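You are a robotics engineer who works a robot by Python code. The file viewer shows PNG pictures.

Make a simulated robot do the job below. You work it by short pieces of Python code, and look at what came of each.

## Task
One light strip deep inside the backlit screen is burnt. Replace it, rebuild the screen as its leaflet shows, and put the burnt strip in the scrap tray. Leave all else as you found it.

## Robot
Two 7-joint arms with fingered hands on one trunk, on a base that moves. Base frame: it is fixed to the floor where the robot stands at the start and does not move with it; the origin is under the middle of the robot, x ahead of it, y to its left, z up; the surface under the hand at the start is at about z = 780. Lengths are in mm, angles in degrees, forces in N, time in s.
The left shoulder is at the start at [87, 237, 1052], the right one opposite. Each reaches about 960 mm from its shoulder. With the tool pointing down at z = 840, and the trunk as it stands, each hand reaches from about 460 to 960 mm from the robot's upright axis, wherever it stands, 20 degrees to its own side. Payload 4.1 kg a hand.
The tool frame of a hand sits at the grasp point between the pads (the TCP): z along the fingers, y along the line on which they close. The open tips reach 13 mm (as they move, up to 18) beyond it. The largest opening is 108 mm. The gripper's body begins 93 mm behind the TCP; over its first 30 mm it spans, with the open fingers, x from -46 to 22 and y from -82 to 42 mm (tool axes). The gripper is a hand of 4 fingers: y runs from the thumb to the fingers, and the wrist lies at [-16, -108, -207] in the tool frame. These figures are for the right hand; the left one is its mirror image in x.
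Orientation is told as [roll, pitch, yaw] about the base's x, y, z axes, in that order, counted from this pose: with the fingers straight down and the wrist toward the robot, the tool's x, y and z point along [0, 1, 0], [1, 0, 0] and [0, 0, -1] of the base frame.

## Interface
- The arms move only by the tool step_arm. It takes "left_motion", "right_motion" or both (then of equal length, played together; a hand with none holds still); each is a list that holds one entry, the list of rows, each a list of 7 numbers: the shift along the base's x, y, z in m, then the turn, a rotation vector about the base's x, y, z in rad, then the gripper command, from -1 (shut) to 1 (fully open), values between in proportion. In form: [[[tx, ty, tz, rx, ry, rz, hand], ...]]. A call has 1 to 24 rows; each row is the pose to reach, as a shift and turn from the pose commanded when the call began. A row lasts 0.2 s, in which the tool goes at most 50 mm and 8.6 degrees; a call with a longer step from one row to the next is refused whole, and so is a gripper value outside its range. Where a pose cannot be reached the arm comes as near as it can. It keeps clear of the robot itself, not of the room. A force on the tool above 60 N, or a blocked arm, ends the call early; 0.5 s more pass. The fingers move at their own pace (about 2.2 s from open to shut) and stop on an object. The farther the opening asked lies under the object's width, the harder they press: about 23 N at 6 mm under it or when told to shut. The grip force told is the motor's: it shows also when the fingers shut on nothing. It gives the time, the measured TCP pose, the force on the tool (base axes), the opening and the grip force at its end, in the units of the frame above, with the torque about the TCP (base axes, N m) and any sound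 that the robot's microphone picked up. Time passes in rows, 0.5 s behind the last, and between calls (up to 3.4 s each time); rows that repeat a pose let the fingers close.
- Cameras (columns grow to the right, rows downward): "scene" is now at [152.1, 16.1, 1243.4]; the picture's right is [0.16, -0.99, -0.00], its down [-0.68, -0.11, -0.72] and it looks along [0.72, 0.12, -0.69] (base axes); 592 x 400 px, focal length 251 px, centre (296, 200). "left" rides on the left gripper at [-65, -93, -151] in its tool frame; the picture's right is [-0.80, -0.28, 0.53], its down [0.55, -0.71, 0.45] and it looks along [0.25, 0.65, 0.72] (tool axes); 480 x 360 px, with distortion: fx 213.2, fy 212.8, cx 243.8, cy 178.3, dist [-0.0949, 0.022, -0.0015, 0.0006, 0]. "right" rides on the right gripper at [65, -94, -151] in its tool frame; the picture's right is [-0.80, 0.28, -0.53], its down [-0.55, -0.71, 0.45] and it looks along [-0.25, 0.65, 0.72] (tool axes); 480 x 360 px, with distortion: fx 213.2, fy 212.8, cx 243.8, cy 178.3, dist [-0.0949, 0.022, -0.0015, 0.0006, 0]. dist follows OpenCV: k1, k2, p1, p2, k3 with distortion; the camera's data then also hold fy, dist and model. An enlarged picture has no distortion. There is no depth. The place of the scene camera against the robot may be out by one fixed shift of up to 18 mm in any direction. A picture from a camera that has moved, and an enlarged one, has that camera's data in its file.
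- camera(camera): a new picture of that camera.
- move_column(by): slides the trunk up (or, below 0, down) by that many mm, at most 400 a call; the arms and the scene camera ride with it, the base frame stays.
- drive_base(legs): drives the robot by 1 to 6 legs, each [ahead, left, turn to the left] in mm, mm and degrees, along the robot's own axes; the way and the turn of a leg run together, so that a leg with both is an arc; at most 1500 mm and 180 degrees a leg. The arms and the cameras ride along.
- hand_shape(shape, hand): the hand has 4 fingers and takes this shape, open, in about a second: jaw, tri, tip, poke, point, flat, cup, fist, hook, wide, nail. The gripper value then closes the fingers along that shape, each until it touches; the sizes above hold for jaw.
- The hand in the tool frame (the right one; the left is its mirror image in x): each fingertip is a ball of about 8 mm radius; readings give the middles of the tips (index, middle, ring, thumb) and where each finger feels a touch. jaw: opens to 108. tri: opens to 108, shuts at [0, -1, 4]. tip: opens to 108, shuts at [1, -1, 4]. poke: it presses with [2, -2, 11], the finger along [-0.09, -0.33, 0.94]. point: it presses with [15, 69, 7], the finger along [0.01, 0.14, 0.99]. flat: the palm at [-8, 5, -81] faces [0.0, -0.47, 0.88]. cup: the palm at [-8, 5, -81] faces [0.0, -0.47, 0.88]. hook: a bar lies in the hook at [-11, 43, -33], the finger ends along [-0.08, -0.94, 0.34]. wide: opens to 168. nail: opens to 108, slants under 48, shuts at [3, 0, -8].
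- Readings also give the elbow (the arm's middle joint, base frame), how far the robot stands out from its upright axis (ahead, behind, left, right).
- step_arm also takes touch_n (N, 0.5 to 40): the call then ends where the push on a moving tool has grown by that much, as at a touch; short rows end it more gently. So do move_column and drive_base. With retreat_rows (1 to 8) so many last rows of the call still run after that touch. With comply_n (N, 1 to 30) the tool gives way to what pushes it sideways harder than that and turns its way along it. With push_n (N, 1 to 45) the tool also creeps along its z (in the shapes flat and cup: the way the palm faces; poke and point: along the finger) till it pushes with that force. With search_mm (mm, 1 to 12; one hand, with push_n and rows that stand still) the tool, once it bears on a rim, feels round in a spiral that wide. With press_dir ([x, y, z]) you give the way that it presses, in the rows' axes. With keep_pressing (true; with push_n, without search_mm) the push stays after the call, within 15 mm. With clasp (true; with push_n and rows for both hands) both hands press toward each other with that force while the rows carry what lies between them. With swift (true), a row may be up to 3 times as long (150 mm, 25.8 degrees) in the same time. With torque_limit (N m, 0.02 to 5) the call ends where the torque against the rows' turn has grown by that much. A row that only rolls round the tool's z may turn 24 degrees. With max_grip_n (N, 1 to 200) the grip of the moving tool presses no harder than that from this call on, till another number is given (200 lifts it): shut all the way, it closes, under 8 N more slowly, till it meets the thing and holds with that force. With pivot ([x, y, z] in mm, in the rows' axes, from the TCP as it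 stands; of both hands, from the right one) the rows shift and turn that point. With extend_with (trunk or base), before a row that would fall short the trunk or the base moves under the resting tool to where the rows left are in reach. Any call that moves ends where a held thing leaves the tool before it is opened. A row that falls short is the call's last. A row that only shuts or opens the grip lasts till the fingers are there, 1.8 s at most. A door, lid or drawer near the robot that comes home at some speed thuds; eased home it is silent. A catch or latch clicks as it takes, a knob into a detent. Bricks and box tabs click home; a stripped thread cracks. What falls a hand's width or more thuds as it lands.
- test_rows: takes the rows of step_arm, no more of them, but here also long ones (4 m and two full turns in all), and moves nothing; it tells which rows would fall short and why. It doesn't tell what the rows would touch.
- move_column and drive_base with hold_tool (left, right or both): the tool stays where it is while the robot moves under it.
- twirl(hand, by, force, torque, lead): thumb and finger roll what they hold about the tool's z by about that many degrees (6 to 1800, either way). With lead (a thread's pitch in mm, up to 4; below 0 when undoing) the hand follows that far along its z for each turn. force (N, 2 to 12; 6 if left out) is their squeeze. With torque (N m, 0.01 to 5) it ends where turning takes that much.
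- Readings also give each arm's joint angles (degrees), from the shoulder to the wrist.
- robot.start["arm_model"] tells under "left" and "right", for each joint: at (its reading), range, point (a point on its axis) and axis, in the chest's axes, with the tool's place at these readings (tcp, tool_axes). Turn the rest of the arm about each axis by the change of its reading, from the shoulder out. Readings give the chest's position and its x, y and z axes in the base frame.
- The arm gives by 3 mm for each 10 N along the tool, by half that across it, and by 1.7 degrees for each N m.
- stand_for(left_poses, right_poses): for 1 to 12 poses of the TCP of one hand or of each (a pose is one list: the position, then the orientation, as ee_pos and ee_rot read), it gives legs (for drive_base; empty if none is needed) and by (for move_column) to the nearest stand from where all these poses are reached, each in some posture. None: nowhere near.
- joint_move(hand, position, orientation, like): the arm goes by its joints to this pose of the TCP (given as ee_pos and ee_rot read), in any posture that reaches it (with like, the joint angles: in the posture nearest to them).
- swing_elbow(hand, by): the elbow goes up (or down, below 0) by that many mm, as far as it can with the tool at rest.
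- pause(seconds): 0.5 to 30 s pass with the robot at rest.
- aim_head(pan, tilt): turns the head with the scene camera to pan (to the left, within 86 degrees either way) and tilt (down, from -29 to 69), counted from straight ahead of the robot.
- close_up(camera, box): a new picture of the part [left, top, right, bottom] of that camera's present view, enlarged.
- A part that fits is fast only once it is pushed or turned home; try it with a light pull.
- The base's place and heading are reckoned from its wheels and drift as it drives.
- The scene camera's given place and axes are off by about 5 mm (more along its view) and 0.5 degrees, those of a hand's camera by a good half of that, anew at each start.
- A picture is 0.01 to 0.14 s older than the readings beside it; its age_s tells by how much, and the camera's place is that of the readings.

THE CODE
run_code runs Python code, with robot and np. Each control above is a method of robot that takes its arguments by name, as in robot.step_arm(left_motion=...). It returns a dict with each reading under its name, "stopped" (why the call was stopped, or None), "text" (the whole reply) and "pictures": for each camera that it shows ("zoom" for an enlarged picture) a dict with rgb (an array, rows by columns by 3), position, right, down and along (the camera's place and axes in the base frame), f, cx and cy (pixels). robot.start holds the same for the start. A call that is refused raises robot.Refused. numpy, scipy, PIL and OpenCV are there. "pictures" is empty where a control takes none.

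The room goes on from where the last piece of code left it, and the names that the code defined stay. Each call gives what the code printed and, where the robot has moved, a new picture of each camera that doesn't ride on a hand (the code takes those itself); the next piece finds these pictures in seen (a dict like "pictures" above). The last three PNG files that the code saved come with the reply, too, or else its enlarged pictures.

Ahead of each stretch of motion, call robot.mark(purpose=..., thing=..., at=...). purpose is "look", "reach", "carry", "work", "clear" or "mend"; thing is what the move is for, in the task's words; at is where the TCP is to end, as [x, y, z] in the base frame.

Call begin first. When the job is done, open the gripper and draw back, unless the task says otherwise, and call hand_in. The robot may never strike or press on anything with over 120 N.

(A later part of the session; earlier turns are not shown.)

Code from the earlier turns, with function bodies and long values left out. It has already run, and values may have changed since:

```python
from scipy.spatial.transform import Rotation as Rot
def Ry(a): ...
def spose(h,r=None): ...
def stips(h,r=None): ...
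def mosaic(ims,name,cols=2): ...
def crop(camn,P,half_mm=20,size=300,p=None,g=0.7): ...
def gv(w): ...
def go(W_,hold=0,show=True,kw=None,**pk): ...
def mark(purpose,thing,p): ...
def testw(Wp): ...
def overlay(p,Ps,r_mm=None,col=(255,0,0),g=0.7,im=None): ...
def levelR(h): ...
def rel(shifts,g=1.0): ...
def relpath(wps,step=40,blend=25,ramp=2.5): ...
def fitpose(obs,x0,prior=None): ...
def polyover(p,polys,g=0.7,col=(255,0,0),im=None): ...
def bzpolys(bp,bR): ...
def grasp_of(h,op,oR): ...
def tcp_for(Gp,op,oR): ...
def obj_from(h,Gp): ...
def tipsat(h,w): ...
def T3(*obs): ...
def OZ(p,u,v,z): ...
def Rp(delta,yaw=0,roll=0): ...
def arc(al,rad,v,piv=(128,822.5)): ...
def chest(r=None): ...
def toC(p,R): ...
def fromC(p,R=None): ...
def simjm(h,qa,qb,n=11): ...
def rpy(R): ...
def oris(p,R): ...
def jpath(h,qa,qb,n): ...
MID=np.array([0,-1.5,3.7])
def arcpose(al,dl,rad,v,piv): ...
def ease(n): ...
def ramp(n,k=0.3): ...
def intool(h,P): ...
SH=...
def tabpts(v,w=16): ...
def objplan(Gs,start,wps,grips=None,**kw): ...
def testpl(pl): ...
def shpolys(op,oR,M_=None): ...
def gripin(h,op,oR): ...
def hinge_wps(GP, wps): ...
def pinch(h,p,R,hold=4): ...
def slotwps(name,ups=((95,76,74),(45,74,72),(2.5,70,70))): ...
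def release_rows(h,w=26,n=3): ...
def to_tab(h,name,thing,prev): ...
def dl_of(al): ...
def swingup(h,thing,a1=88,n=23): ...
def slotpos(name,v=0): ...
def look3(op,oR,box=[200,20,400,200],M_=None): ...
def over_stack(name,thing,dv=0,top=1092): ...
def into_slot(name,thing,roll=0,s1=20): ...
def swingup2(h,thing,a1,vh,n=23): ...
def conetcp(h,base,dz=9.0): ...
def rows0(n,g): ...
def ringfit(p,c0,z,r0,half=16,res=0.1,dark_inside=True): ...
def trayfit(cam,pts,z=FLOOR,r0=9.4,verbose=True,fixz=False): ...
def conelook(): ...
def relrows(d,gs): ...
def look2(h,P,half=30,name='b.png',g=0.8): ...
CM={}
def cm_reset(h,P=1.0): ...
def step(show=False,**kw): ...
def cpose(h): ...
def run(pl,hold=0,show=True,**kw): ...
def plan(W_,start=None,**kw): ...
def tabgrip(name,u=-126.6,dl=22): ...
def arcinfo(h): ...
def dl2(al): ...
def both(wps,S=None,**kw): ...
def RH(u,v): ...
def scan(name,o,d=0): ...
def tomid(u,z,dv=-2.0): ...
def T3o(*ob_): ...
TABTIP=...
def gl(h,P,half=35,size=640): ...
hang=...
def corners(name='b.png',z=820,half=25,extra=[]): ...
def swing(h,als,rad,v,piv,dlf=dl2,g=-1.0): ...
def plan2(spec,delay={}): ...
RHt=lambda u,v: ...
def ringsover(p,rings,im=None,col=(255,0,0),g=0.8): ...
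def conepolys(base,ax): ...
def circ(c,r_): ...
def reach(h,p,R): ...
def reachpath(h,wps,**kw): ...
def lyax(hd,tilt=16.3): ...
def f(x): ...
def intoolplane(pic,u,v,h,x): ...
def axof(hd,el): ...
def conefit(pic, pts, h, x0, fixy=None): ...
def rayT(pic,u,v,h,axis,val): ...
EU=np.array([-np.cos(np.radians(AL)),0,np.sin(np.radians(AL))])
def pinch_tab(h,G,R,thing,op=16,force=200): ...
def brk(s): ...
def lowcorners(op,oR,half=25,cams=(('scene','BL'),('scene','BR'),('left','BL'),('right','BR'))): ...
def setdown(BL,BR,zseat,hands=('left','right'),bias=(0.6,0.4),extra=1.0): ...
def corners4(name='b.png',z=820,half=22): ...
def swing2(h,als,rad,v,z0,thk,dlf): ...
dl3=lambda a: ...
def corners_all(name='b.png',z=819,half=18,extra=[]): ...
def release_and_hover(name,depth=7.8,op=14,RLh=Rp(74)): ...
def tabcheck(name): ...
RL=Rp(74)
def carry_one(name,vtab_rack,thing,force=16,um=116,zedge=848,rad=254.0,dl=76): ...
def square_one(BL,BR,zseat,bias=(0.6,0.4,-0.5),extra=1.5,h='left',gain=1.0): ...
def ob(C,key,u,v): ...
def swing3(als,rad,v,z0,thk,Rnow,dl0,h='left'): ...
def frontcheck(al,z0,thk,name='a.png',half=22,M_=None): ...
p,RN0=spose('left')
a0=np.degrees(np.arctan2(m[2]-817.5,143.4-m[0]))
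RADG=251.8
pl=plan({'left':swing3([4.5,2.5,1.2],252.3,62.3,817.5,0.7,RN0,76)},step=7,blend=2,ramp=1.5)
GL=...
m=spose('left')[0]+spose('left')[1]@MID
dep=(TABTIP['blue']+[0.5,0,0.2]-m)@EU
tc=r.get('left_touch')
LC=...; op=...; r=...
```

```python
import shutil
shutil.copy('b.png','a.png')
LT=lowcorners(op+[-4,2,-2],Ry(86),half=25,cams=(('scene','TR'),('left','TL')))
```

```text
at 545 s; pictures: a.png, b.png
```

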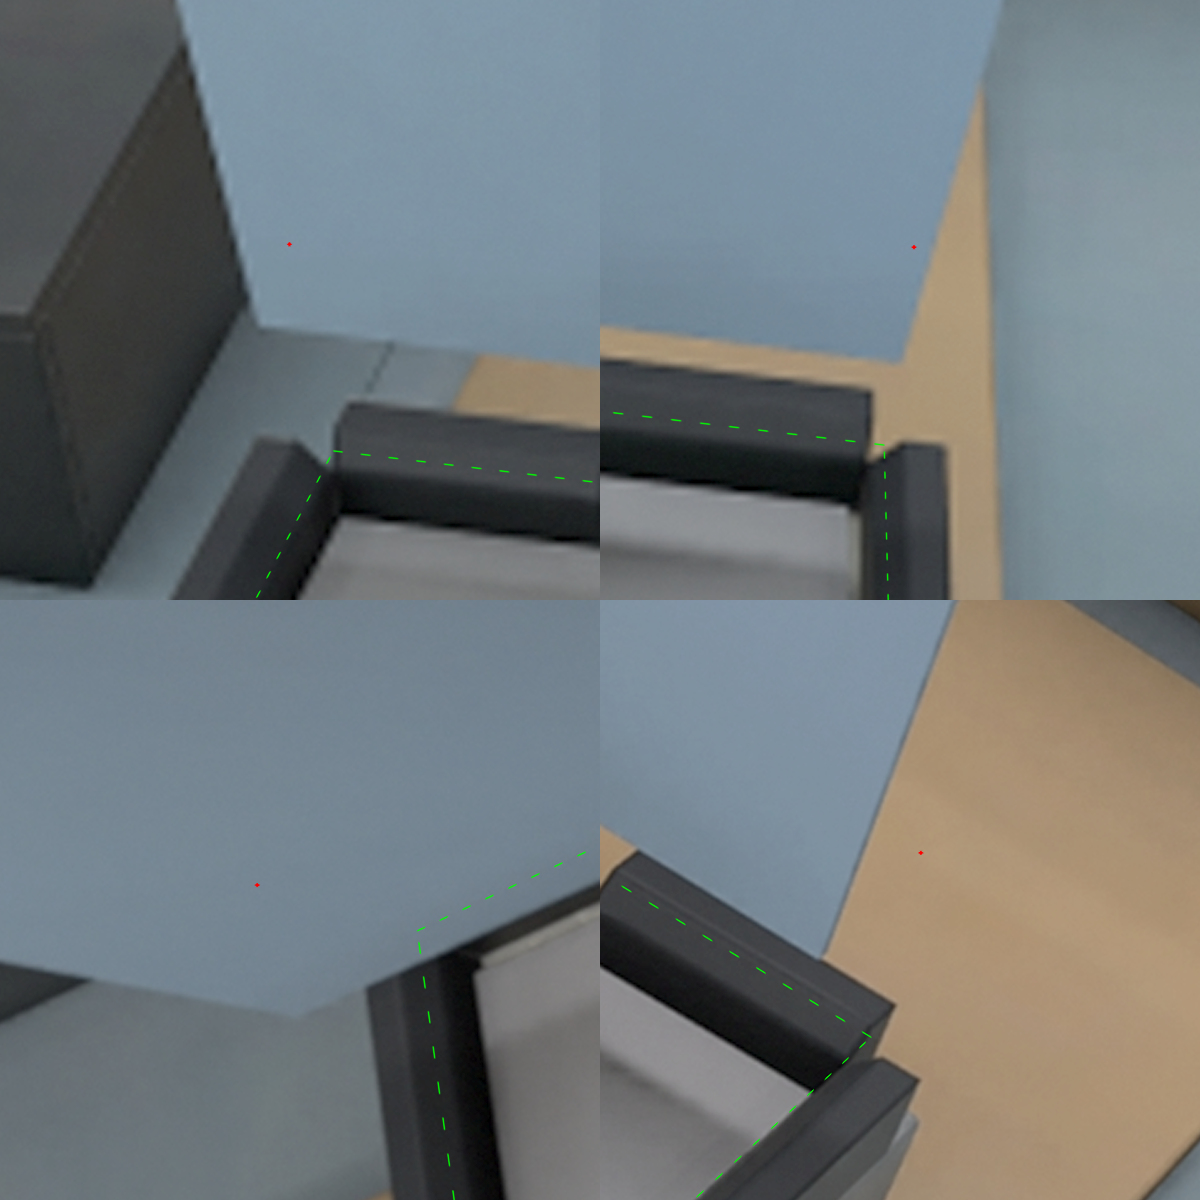

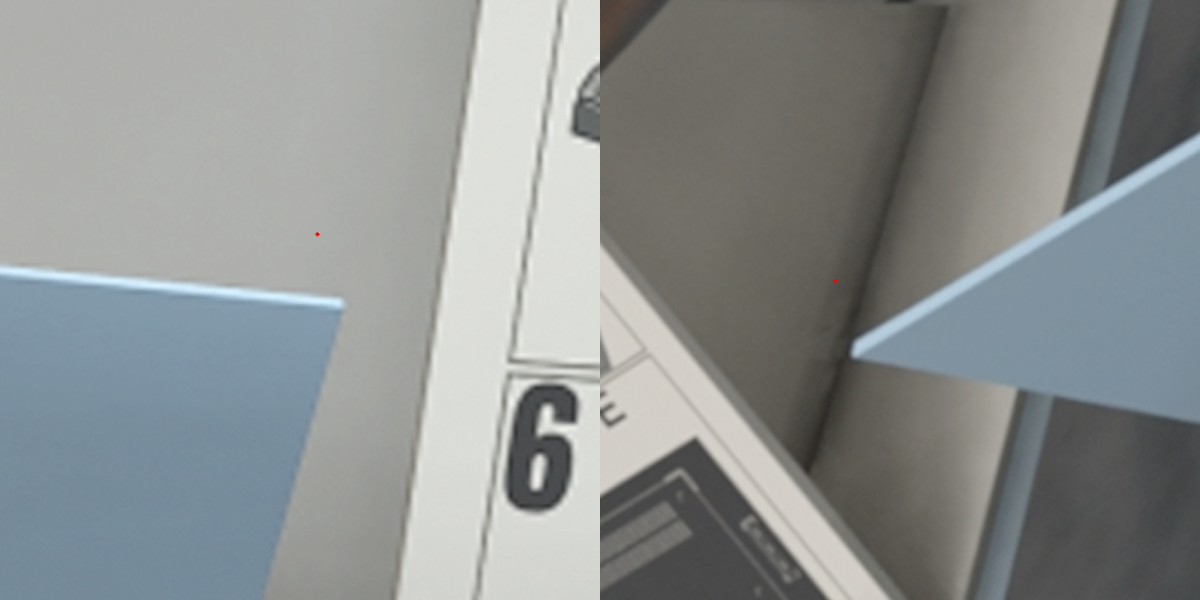

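```python
obs=[ob(LC,'sceneBL',258,326),ob(LC,'leftBL',298,1019),ob(LC,'sceneBR',903,363),ob(LC,'rightBR',821-8,957-16),ob(LT,'sceneTR',344,304),ob(LT,'leftTL',852,351)]
op2,oR2=fitpose(obs,[135,5,846,0,86,0])
for k in('BL','BR','TL','TR'): print(k,op2+oR2@SH[k])
print(gripin('left',op2,oR2))
print(T3o((LC['sceneBL'],258,326),(LC['leftBL'],298,1019)),T3o((LC['sceneBR'],903,363),(LC['rightBR'],813,941)))
wl,rad,voff=square_one(op2+oR2@SH['BL'],op2+oR2@SH['BR'],818.3,bias=(0.6,0.6,0),extra=2.5);print([w[0] for w in wl])
```

```text
fit [133.63, 3.77, 844.58, 0.32, 85.72, -0.25] res [-1.5, 11.6, -7.1, -6.2, -1.1, 5.1, 11.1, 6.5, -4.9, -0.3, -9.5, -1.9]
BL [134.95 211.27 844.78]
BR [ 132.3  -203.72  844.38]
TL [ 117.02  211.15 1084.61]
TR [ 114.36 -203.84 1084.21]
[-256.01    9.46    2.17]
(array([133.78, 209.97, 846.71]), [0.5, 0.5]) (array([ 130.41, -203.39,  846.52]), [0.1, 0.1])
rot deg [-0.06  0.    0.37] centre [133.03   3.17 844.58] rad 255.97766616521244 voff 10.063002576534794 alpha 86.34271799974942
[array([ 122.73,   12.58, 1091.41]), array([ 123.73,   12.58, 1081.21]), array([ 130.93,   12.58, 1077.71])]
at 545 s; pictures: none, as the robot has not moved
```

```python
wl,rad,voff=square_one(op2+oR2@SH['BL']+[-0.5,-0.5,1],op2+oR2@SH['BR']+[-0.8,0,1],818.3,bias=(0.6,0.6,0),extra=2.5)
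mark('carry','blue sheet',wl[-1][0])
r=go({'left':wl},step=6,astep=1.0,blend=3,hold=2)
corners4()
```

```text
rot deg [-0.06  0.    0.41] centre [132.38   2.92 845.58] rad 254.93921716991449 voff 10.305005941520552 alpha 86.47213165084307
t 547.0 stopped: None
  left S [ 130.68   11.53 1079.4 ] F [-0.81  1.73  7.4 ] T [0.03, 0.01, 0.0] open 0.3 grip 16.2 q [66, 42, -52, 105, 32, -84, 67]
   left_mean force [-0.69, 1.02, 7.06]
   left_touch [[-10.6, -0.2, 4.6], [10.8, -1.4, 2.8], None, [-1.3, -1.5, 4.2]]
   right_mean force [-0.04, 0.12, -0.01]
   left joints allow a turn about the tool's z of [160.0, -110.0]
   err left [-0.89 -1.29  2.69] cmd err [-0.01 -0.01  0.02] [0.16, -0.4, -0.38]
at 547 s; pictures: scene, b.png
```

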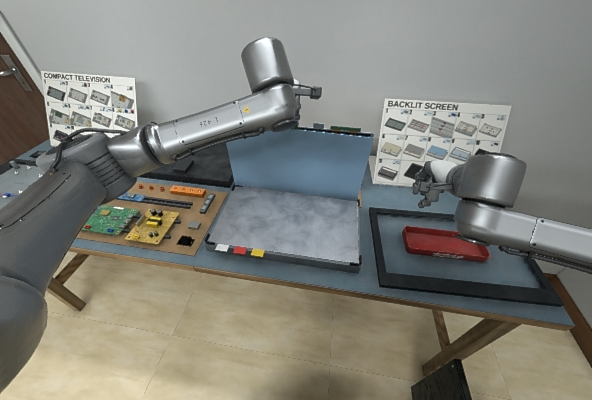

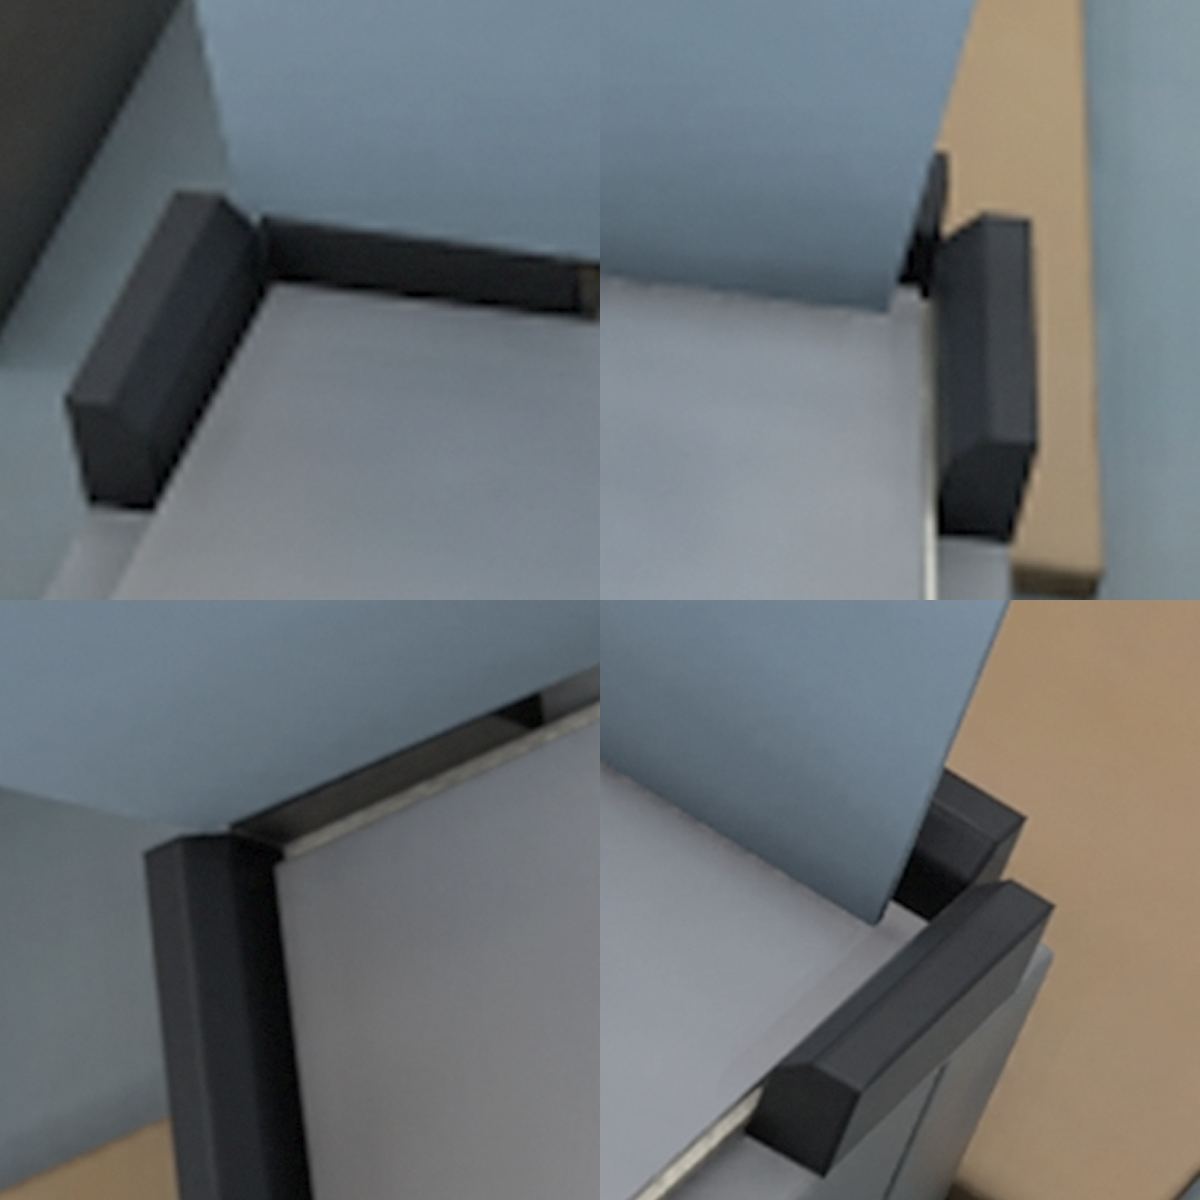

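```python
mark('mend','blue sheet',CM['left']+[0,-1,8])
r=step(True,left_motion=rel([[-0.5,-0.5,4],[-1,-1,8],[-1,-1,8]],-1.0))
m=spose('left')[0]+spose('left')[1]@MID
op,oR=m-Ry(87.3)@np.array([-255,9.5,0]),Ry(87.3);print(op)
LC=lowcorners(op,oR,half=20)
```

```text
t 548.1 stopped: None
  left S [ 130.28   10.61 1083.2 ] F [ 0.03 -0.22 -0.4 ] T [-0.01, -0.01, 0.04] open 0.3 grip 16.1 q [67, 42, -52, 105, 33, -85, 67]
  right S [  29.99 -337.19  959.9 ] F [-0.48  0.15  0.  ] T [-0.0, 0.03, 0.01] open 22.4 grip 0.2 q [54, 64, -66, 125, 25, -71, 82]
   left_touch [[-9.8, -2.3, 4.5], [11.0, -0.5, 2.7], None, [-0.4, -3.1, 4.8]]
   left joints allow a turn about the tool's z of [150.0, -110.0]
[141.75   1.1  824.53]
at 548 s; pictures: scene, b.png
```

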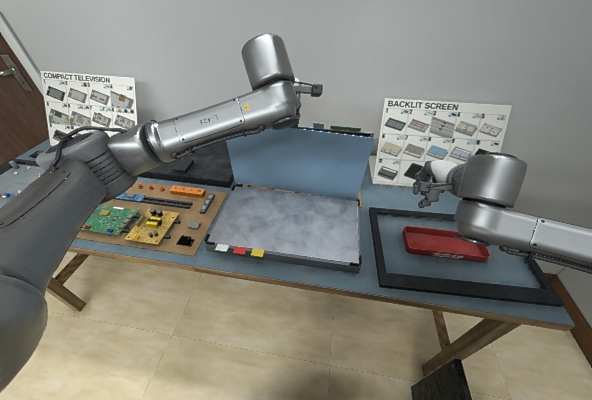

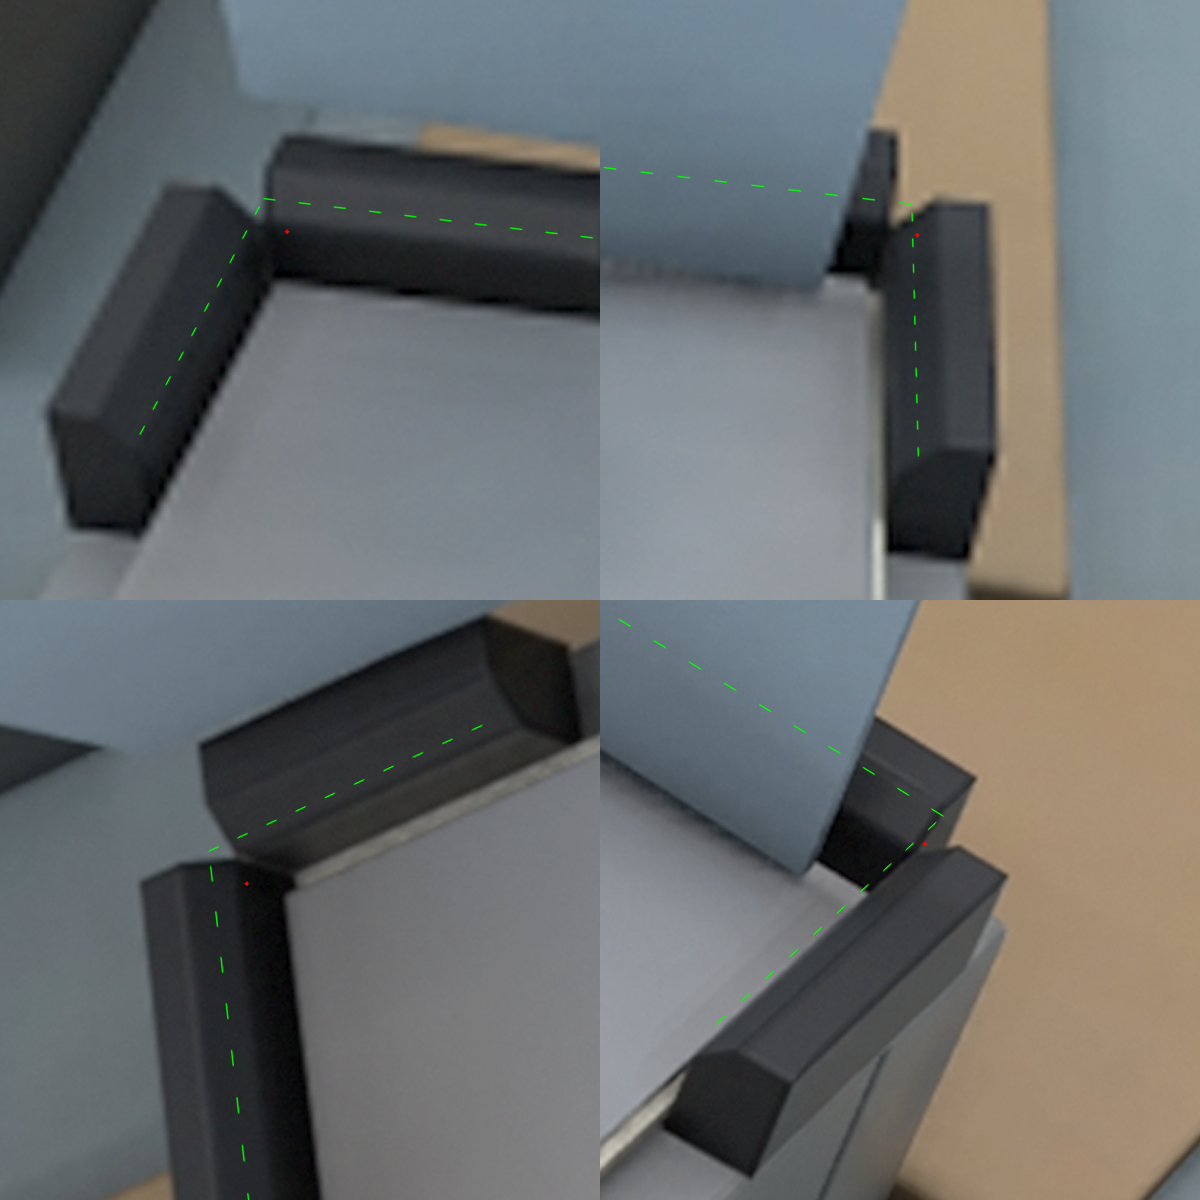

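```python
BL,e1=T3o((LC['sceneBL'],242,97),(LC['leftBL'],135,754));BR,e2=T3o((LC['sceneBR'],821,291),(LC['rightBR'],805-12,874-24));print(BL,e1,BR,e2)
# the same for known points: corners of the seated grey sheet
gL,e1=T3o((LC['sceneBL'],274,281),(LC['leftBL'],284,896));gR,e2=T3o((LC['sceneBR'],868,281),(LC['rightBR'],866-12,893-24));print(gL,e1,gR,e2)
print(OZ(LC['sceneBL'],274,281,818.2),OZ(LC['sceneBR'],268,281,818.2),OZ(LC['leftBL'],284,296,818.2),OZ(LC['sceneBR'],221,291,819))
```

```text
[149.94 213.78 828.5 ] [0.1, 0.1] [ 137.6  -200.5   822.21] [0.1, 0.1]
[142.36 210.12 819.02] [0.5, 0.5] [ 139.49 -203.72  821.69] [0.2, 0.2]
[143.66 211.12 818.2 ] [ 143.59 -204.38  818.2 ] [142.46 210.07 818.2 ] [ 141.18 -201.1   819.  ]
at 548 s; pictures: none, as the robot has not moved
```

```python
wl,rad,voff=square_one(np.array([150.9,214.3,827.7]),np.array([141.4,-201.2,818.7]),818.3,bias=(0,0,0),extra=0.5)
w0=(wl[0][0]+[-0.5,0,-4.5],wl[0][1],-1.0)
r=go({'left':[w0]},step=4,astep=0.7,blend=2,hold=2)
LC=lowcorners(np.array([138,2.5,827.5]),Ry(87),half=20)
```

```text
rot deg [-1.24  0.    1.31] centre [146.15   6.55 823.2 ] rad 256.4370952078063 voff 9.220683397543006 alpha 86.29576274663405
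t 549.8 stopped: None
  left S [ 122.24   11.73 1086.4 ] F [ 0.19 -0.38  0.1 ] T [-0.02, 0.01, -0.02] open 0.3 grip 16.3 q [66, 43, -51, 107, 32, -87, 69]
   left_mean force [0.1, -0.26, -0.18]
   left_touch [[-8.8, -0.7, 4.1], [10.5, -1.0, 2.9], None, [-0.8, -1.7, 4.2]]
   right_mean force [-0.05, 0.11, 0.27]
   left joints allow a turn about the tool's z of [220.0, -110.0]
   err left [ 0.26 -0.09 -0.96] cmd err [ 0.08 -0.03 -0.29] [-0.12, -0.02, 0.25]
at 550 s; pictures: scene, b.png
```

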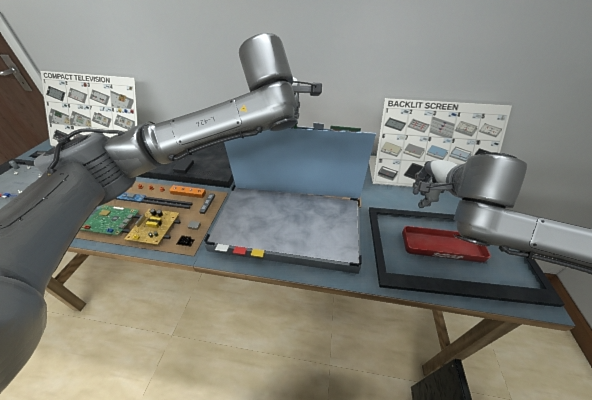

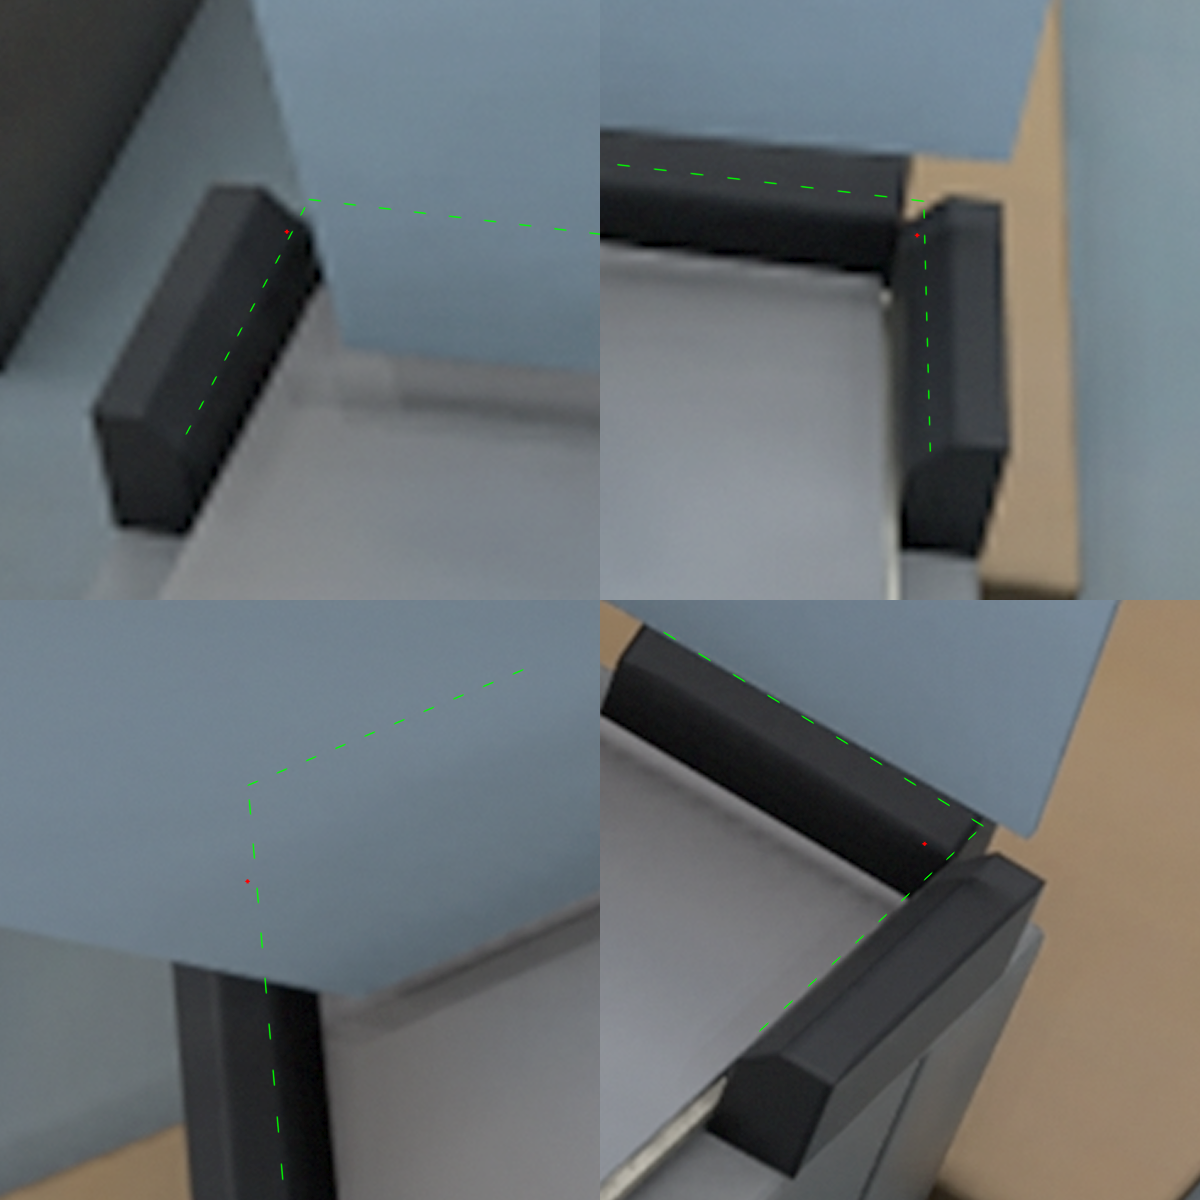

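```python
BL,e1=T3o((LC['sceneBL'],346,347),(LC['leftBL'],362,997));BR,e2=T3o((LC['sceneBR'],1011,161),(LC['rightBR'],1031-12,839-24));print(BL,e1,BR,e2)
BLc=BL-gL+[143.3,210.6,818.2];BRc=BR-gR+[143.3,-204.4,818.2];print(BLc,BRc,np.linalg.norm(BLc-BRc))
print(OZ(LC['sceneBR'],283,281,818.2),OZ(LC['rightBR'],305-12,299-24,818.2))
wl,rad,voff=square_one(BLc,BRc,818.3,bias=(0,0,0),extra=0.5)
print(np.degrees(Rot.from_matrix(spose('left')[1]@Rp(76).T).as_rotvec()))
```

```text
[130.29 203.63 824.86] [0.0, 0.0] [ 137.56 -209.73  835.23] [0.1, 0.1]
[131.24 204.11 824.05] [ 141.36 -210.41  831.74] 414.71718783667535
[ 143.28 -204.56  818.2 ] [ 142.41 -202.61  818.2 ]
rot deg [ 1.06  0.   -1.4 ] centre [136.3   -3.15 827.89] rad 255.18993049977615 voff 10.392992220080822 alpha 86.78791194809145
[-1.45 -0.22  1.58]
at 550 s; pictures: none, as the robot has not moved
```

```python
w0=(wl[0][0]+[-1.0,-0.3,-3.5],wl[0][1],-1.0);print(w0[0])
r=go({'left':[w0]},step=3,astep=0.5,blend=2,hold=2)
def lowcorners2(op,oR,zs,half=20):
    out={};ims=[]
    for i,(cam,k) in enumerate((('scene','BL'),('scene','BR'),('left','BL'),('right','BR'))):
        P=op+oR@SH[k];o=crop(cam,P-[0,0,5],half,600);o['off']=((i%2)*600,(i//2)*600);out[cam+k]=o
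        im=overlay(o,[P],g=0.7);im=overlay(o,[[143.3,210.6 if k=='BL' else -204.4,zs]],im=im,col=(0,255,0));ims.append(im)
    mosaic(ims,'b.png',2);return out
LC=lowcorners2(np.array([137.5,2.5,828.5]),Ry(87),818.2)
```

```text
[ 123.75   12.62 1087.24]
t 551.7 stopped: None
  left S [ 123.09   11.77 1087.8 ] F [ 0.59  1.18 -0.2 ] T [0.01, 0.01, 0.01] open 0.3 grip 15.7 q [66, 43, -51, 107, 33, -86, 67]
   left_mean force [0.17, -0.06, -0.27]
   left_touch [[-9.0, -1.1, 4.0], [11.0, -1.6, 4.2], None, [-1.6, -3.3, 2.8]]
   right_mean force [-0.34, 0.22, -0.24]
   left joints allow a turn about the tool's z of [170.0, -110.0]
   err left [-0.66 -0.85  0.56] cmd err [-0.16 -0.21  0.14] [0.1, 0.52, 0.39]
at 552 s; pictures: scene, b.png
```

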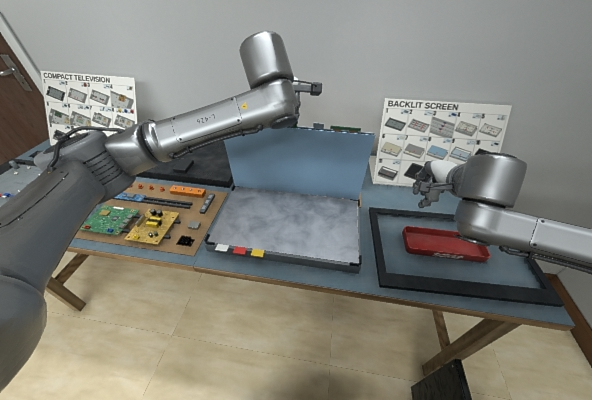

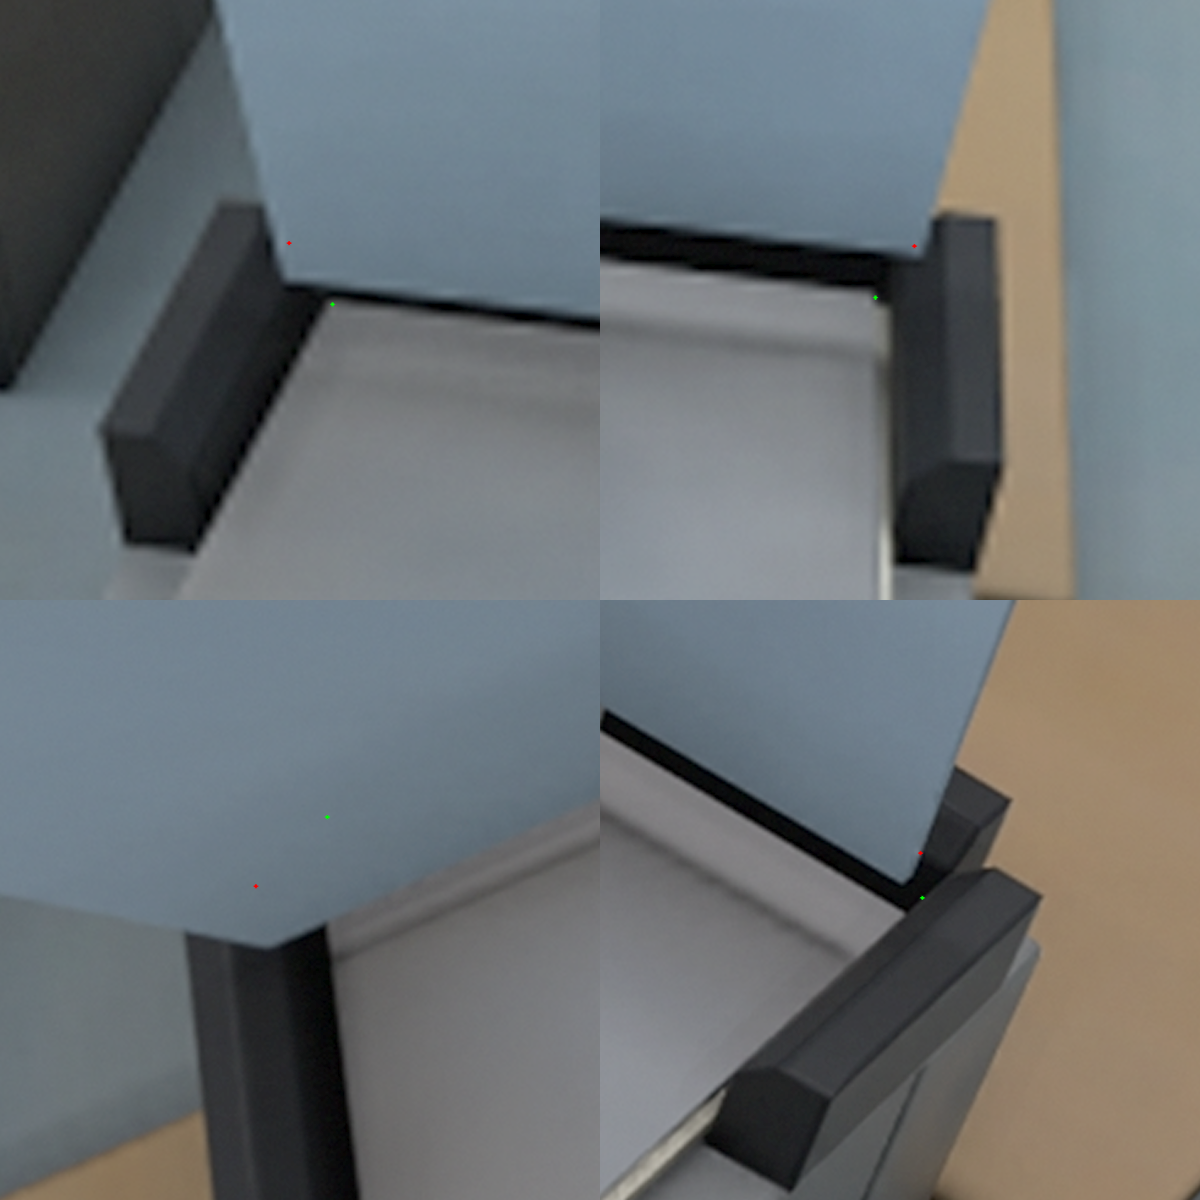

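```python
BL,e1=T3o((LC['sceneBL'],287,283),(LC['leftBL'],271,949));BR,e2=T3o((LC['sceneBR'],922,257),(LC['rightBR'],905-12,883-24));print(BL,e1,BR,e2)
BLc=BL-gL+[143.3,210.6,818.2];BRc=BR-gR+[143.3,-204.4,818.2];print(BLc,BRc,np.linalg.norm(BLc-BRc))
print(OZ(LC['sceneBL'],287+5,283+6,828),OZ(LC['sceneBR'],322+1,257+7,828.5))
```

```text
[133.68 209.   828.55] [0.3, 0.3] [ 133.36 -204.94  831.32] [0.0, 0.0]
[134.63 209.48 827.74] [ 137.16 -205.62  827.83] 415.0988022117993
[133.55 208.47 828.  ] [ 135.81 -205.57  828.5 ]
at 552 s; pictures: none, as the robot has not moved
```

```python
p,R=spose('left')
wl=[(p+[0.5,0.5,-7.0],R,-1.0),(p+[5,0.6,-8.2],R,-1.0),(p+[10.2,0.6,-9.3],R,-1.0)]
mark('carry','blue sheet',wl[-1][0])
r=go({'left':wl},step=3.5,blend=1.5,ramp=1,hold=1,kw=dict(touch_n=4))
corners4()
```

```text
t 553.6 stopped: None
  left S [ 132.45   11.49 1078.5 ] F [-0.4  -0.92 -0.4 ] T [-0.02, 0.01, -0.03] open 0.3 grip 15.9 q [67, 42, -52, 105, 33, -85, 67]
   left_touch [[-9.3, -1.3, 4.8], [8.9, -1.3, 2.4], None, [-1.3, -3.3, 2.8]]
   left joints allow a turn about the tool's z of [150.0, -110.0]
   err left [-0.84 -0.89  0.  ] cmd err [-0.18 -0.19  0.  ] [0.0, -0.2, -0.1]
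at 554 s; pictures: scene, b.png
```

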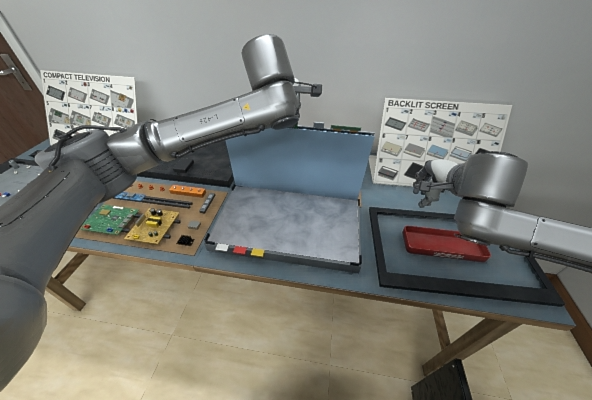

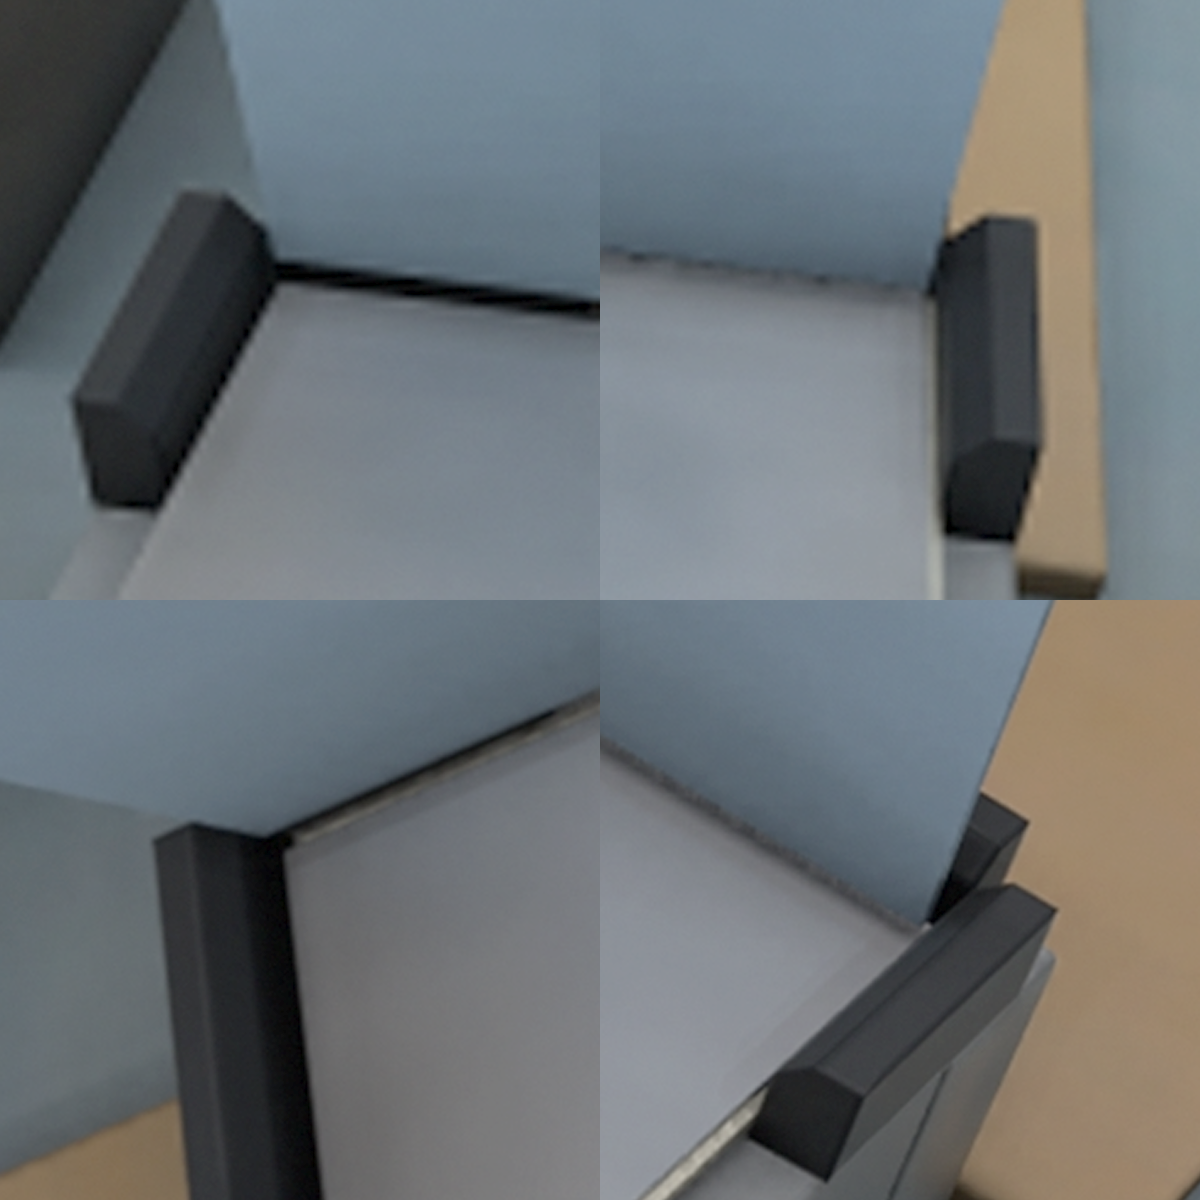

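```python
p,RN0=spose('left');m=p+RN0@MID;a0=np.degrees(np.arctan2(m[2]-818.2,143.4-m[0]));print(m,a0,np.hypot(m[2]-818.2,143.4-m[0]))
RADB=255.3
pl=plan({'left':swing3(np.linspace(a0-3,6,28),RADB,12.4,818.3,0.7,RN0,76)},step=20,blend=3,ramp=3)
if testpl(pl):
    mark('carry','blue sheet',pl['left'][-1][0])
    r=run(pl,hold=1)
    m=spose('left')[0]+spose('left')[1]@MID;al=np.degrees(np.arctan2(m[2]-818.65,143.4-m[0]));print(m,al,np.hypot(m[2]-818.65,143.4-m[0]))
    FC=frontcheck(al,818.3,0.7)
```

```text
[ 131.89   11.46 1074.55] 87.42850245086824 256.6064556739138
22 rows: every row is in reach
t 558.7 stopped: None
  left S [-113.51   13.41  848.2 ] F [ 0.19 -0.06 -0.3 ] T [0.01, -0.1, 0.05] open 0.3 grip 16.2 q [25, 41, -85, 105, -78, -88, 115]
   left_touch [[-10.6, -2.0, 6.1], [8.8, -0.8, 6.3], None, [-1.7, -3.2, 1.0]]
   left joints allow a turn about the tool's z of [290.0, -130.0]
   err left [-0.14  0.98  0.08] cmd err [-0.12  0.83  0.07] [0.14, -0.2, -0.22]
[-110.63   13.38  845.43] 6.017479166175789 255.4418677858631
at 559 s; pictures: scene, a.png
```

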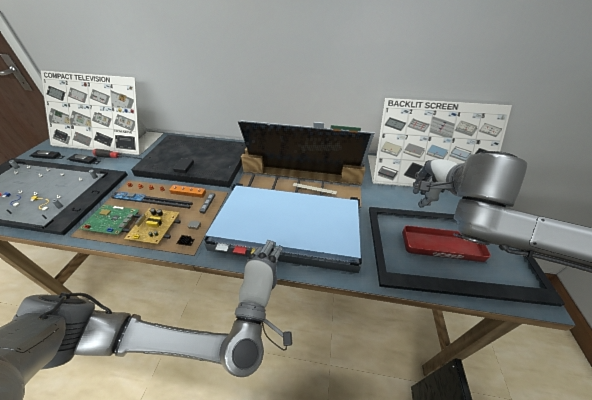

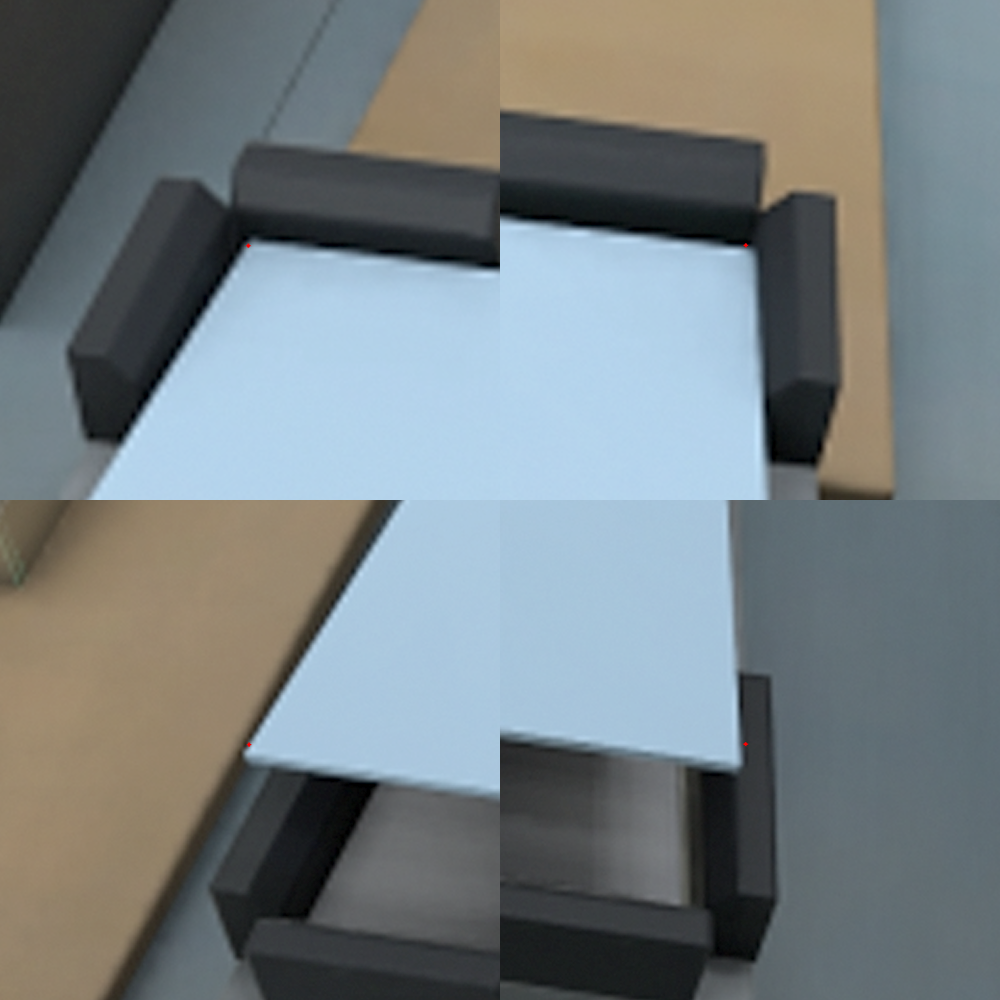

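```python
pl=plan({'left':swing3([4.5,2.5,0.7],254.8,12.7,818.3,0.7,RN0,76)},step=7,blend=2,ramp=1.5)
r=run(pl,hold=1)
m=spose('left')[0]+spose('left')[1]@MID;print(m,stips('left')[3])
if not r['stopped'] and np.linalg.norm(r['left_force'])<6 and m[2]<824:
    r,GL=release_and_hover('frame',depth=8.0)
    if r: corners_all(extra=tabcheck('frame')+[gl('scene',[-108,80,816],90,500)])
```

```text
t 560.4 stopped: None
  left S [-114.29   12.29  825.5 ] F [0.24 1.71 0.4 ] T [-0.02, -0.17, 0.02] open 0.3 grip 16.0 q [24, 39, -85, 101, -79, -88, 117]
   left_touch [[-9.9, -1.6, 6.5], [4.8, 0.2, 9.1], None, [-1.0, -4.7, 0.3]]
   left joints allow a turn about the tool's z of [280.0, -130.0]
   err left [-0.04 -0.43  0.96] cmd err [-0.02 -0.18  0.4 ] [0.1, -0.2, 0.29]
[-111.41   12.29  822.73] [-115.62   11.5   814.94]
19 rows: every row is in reach
t 565.6 stopped: None
  left S [ 215.98  -54.72 1058.2 ] F [0.72 0.29 0.  ] T [-0.02, -0.04, 0.0] open 21.2 grip 0.2 q [72, 29, -56, 81, 28, -74, 63]
   left joints allow a turn about the tool's z of [90.0, -80.0]
   err left [-1.07 -1.62 -1.56] cmd err [-0.93 -1.4  -1.35] [-0.19, 0.1, -0.11]
at 566 s; pictures: scene, b.png
```

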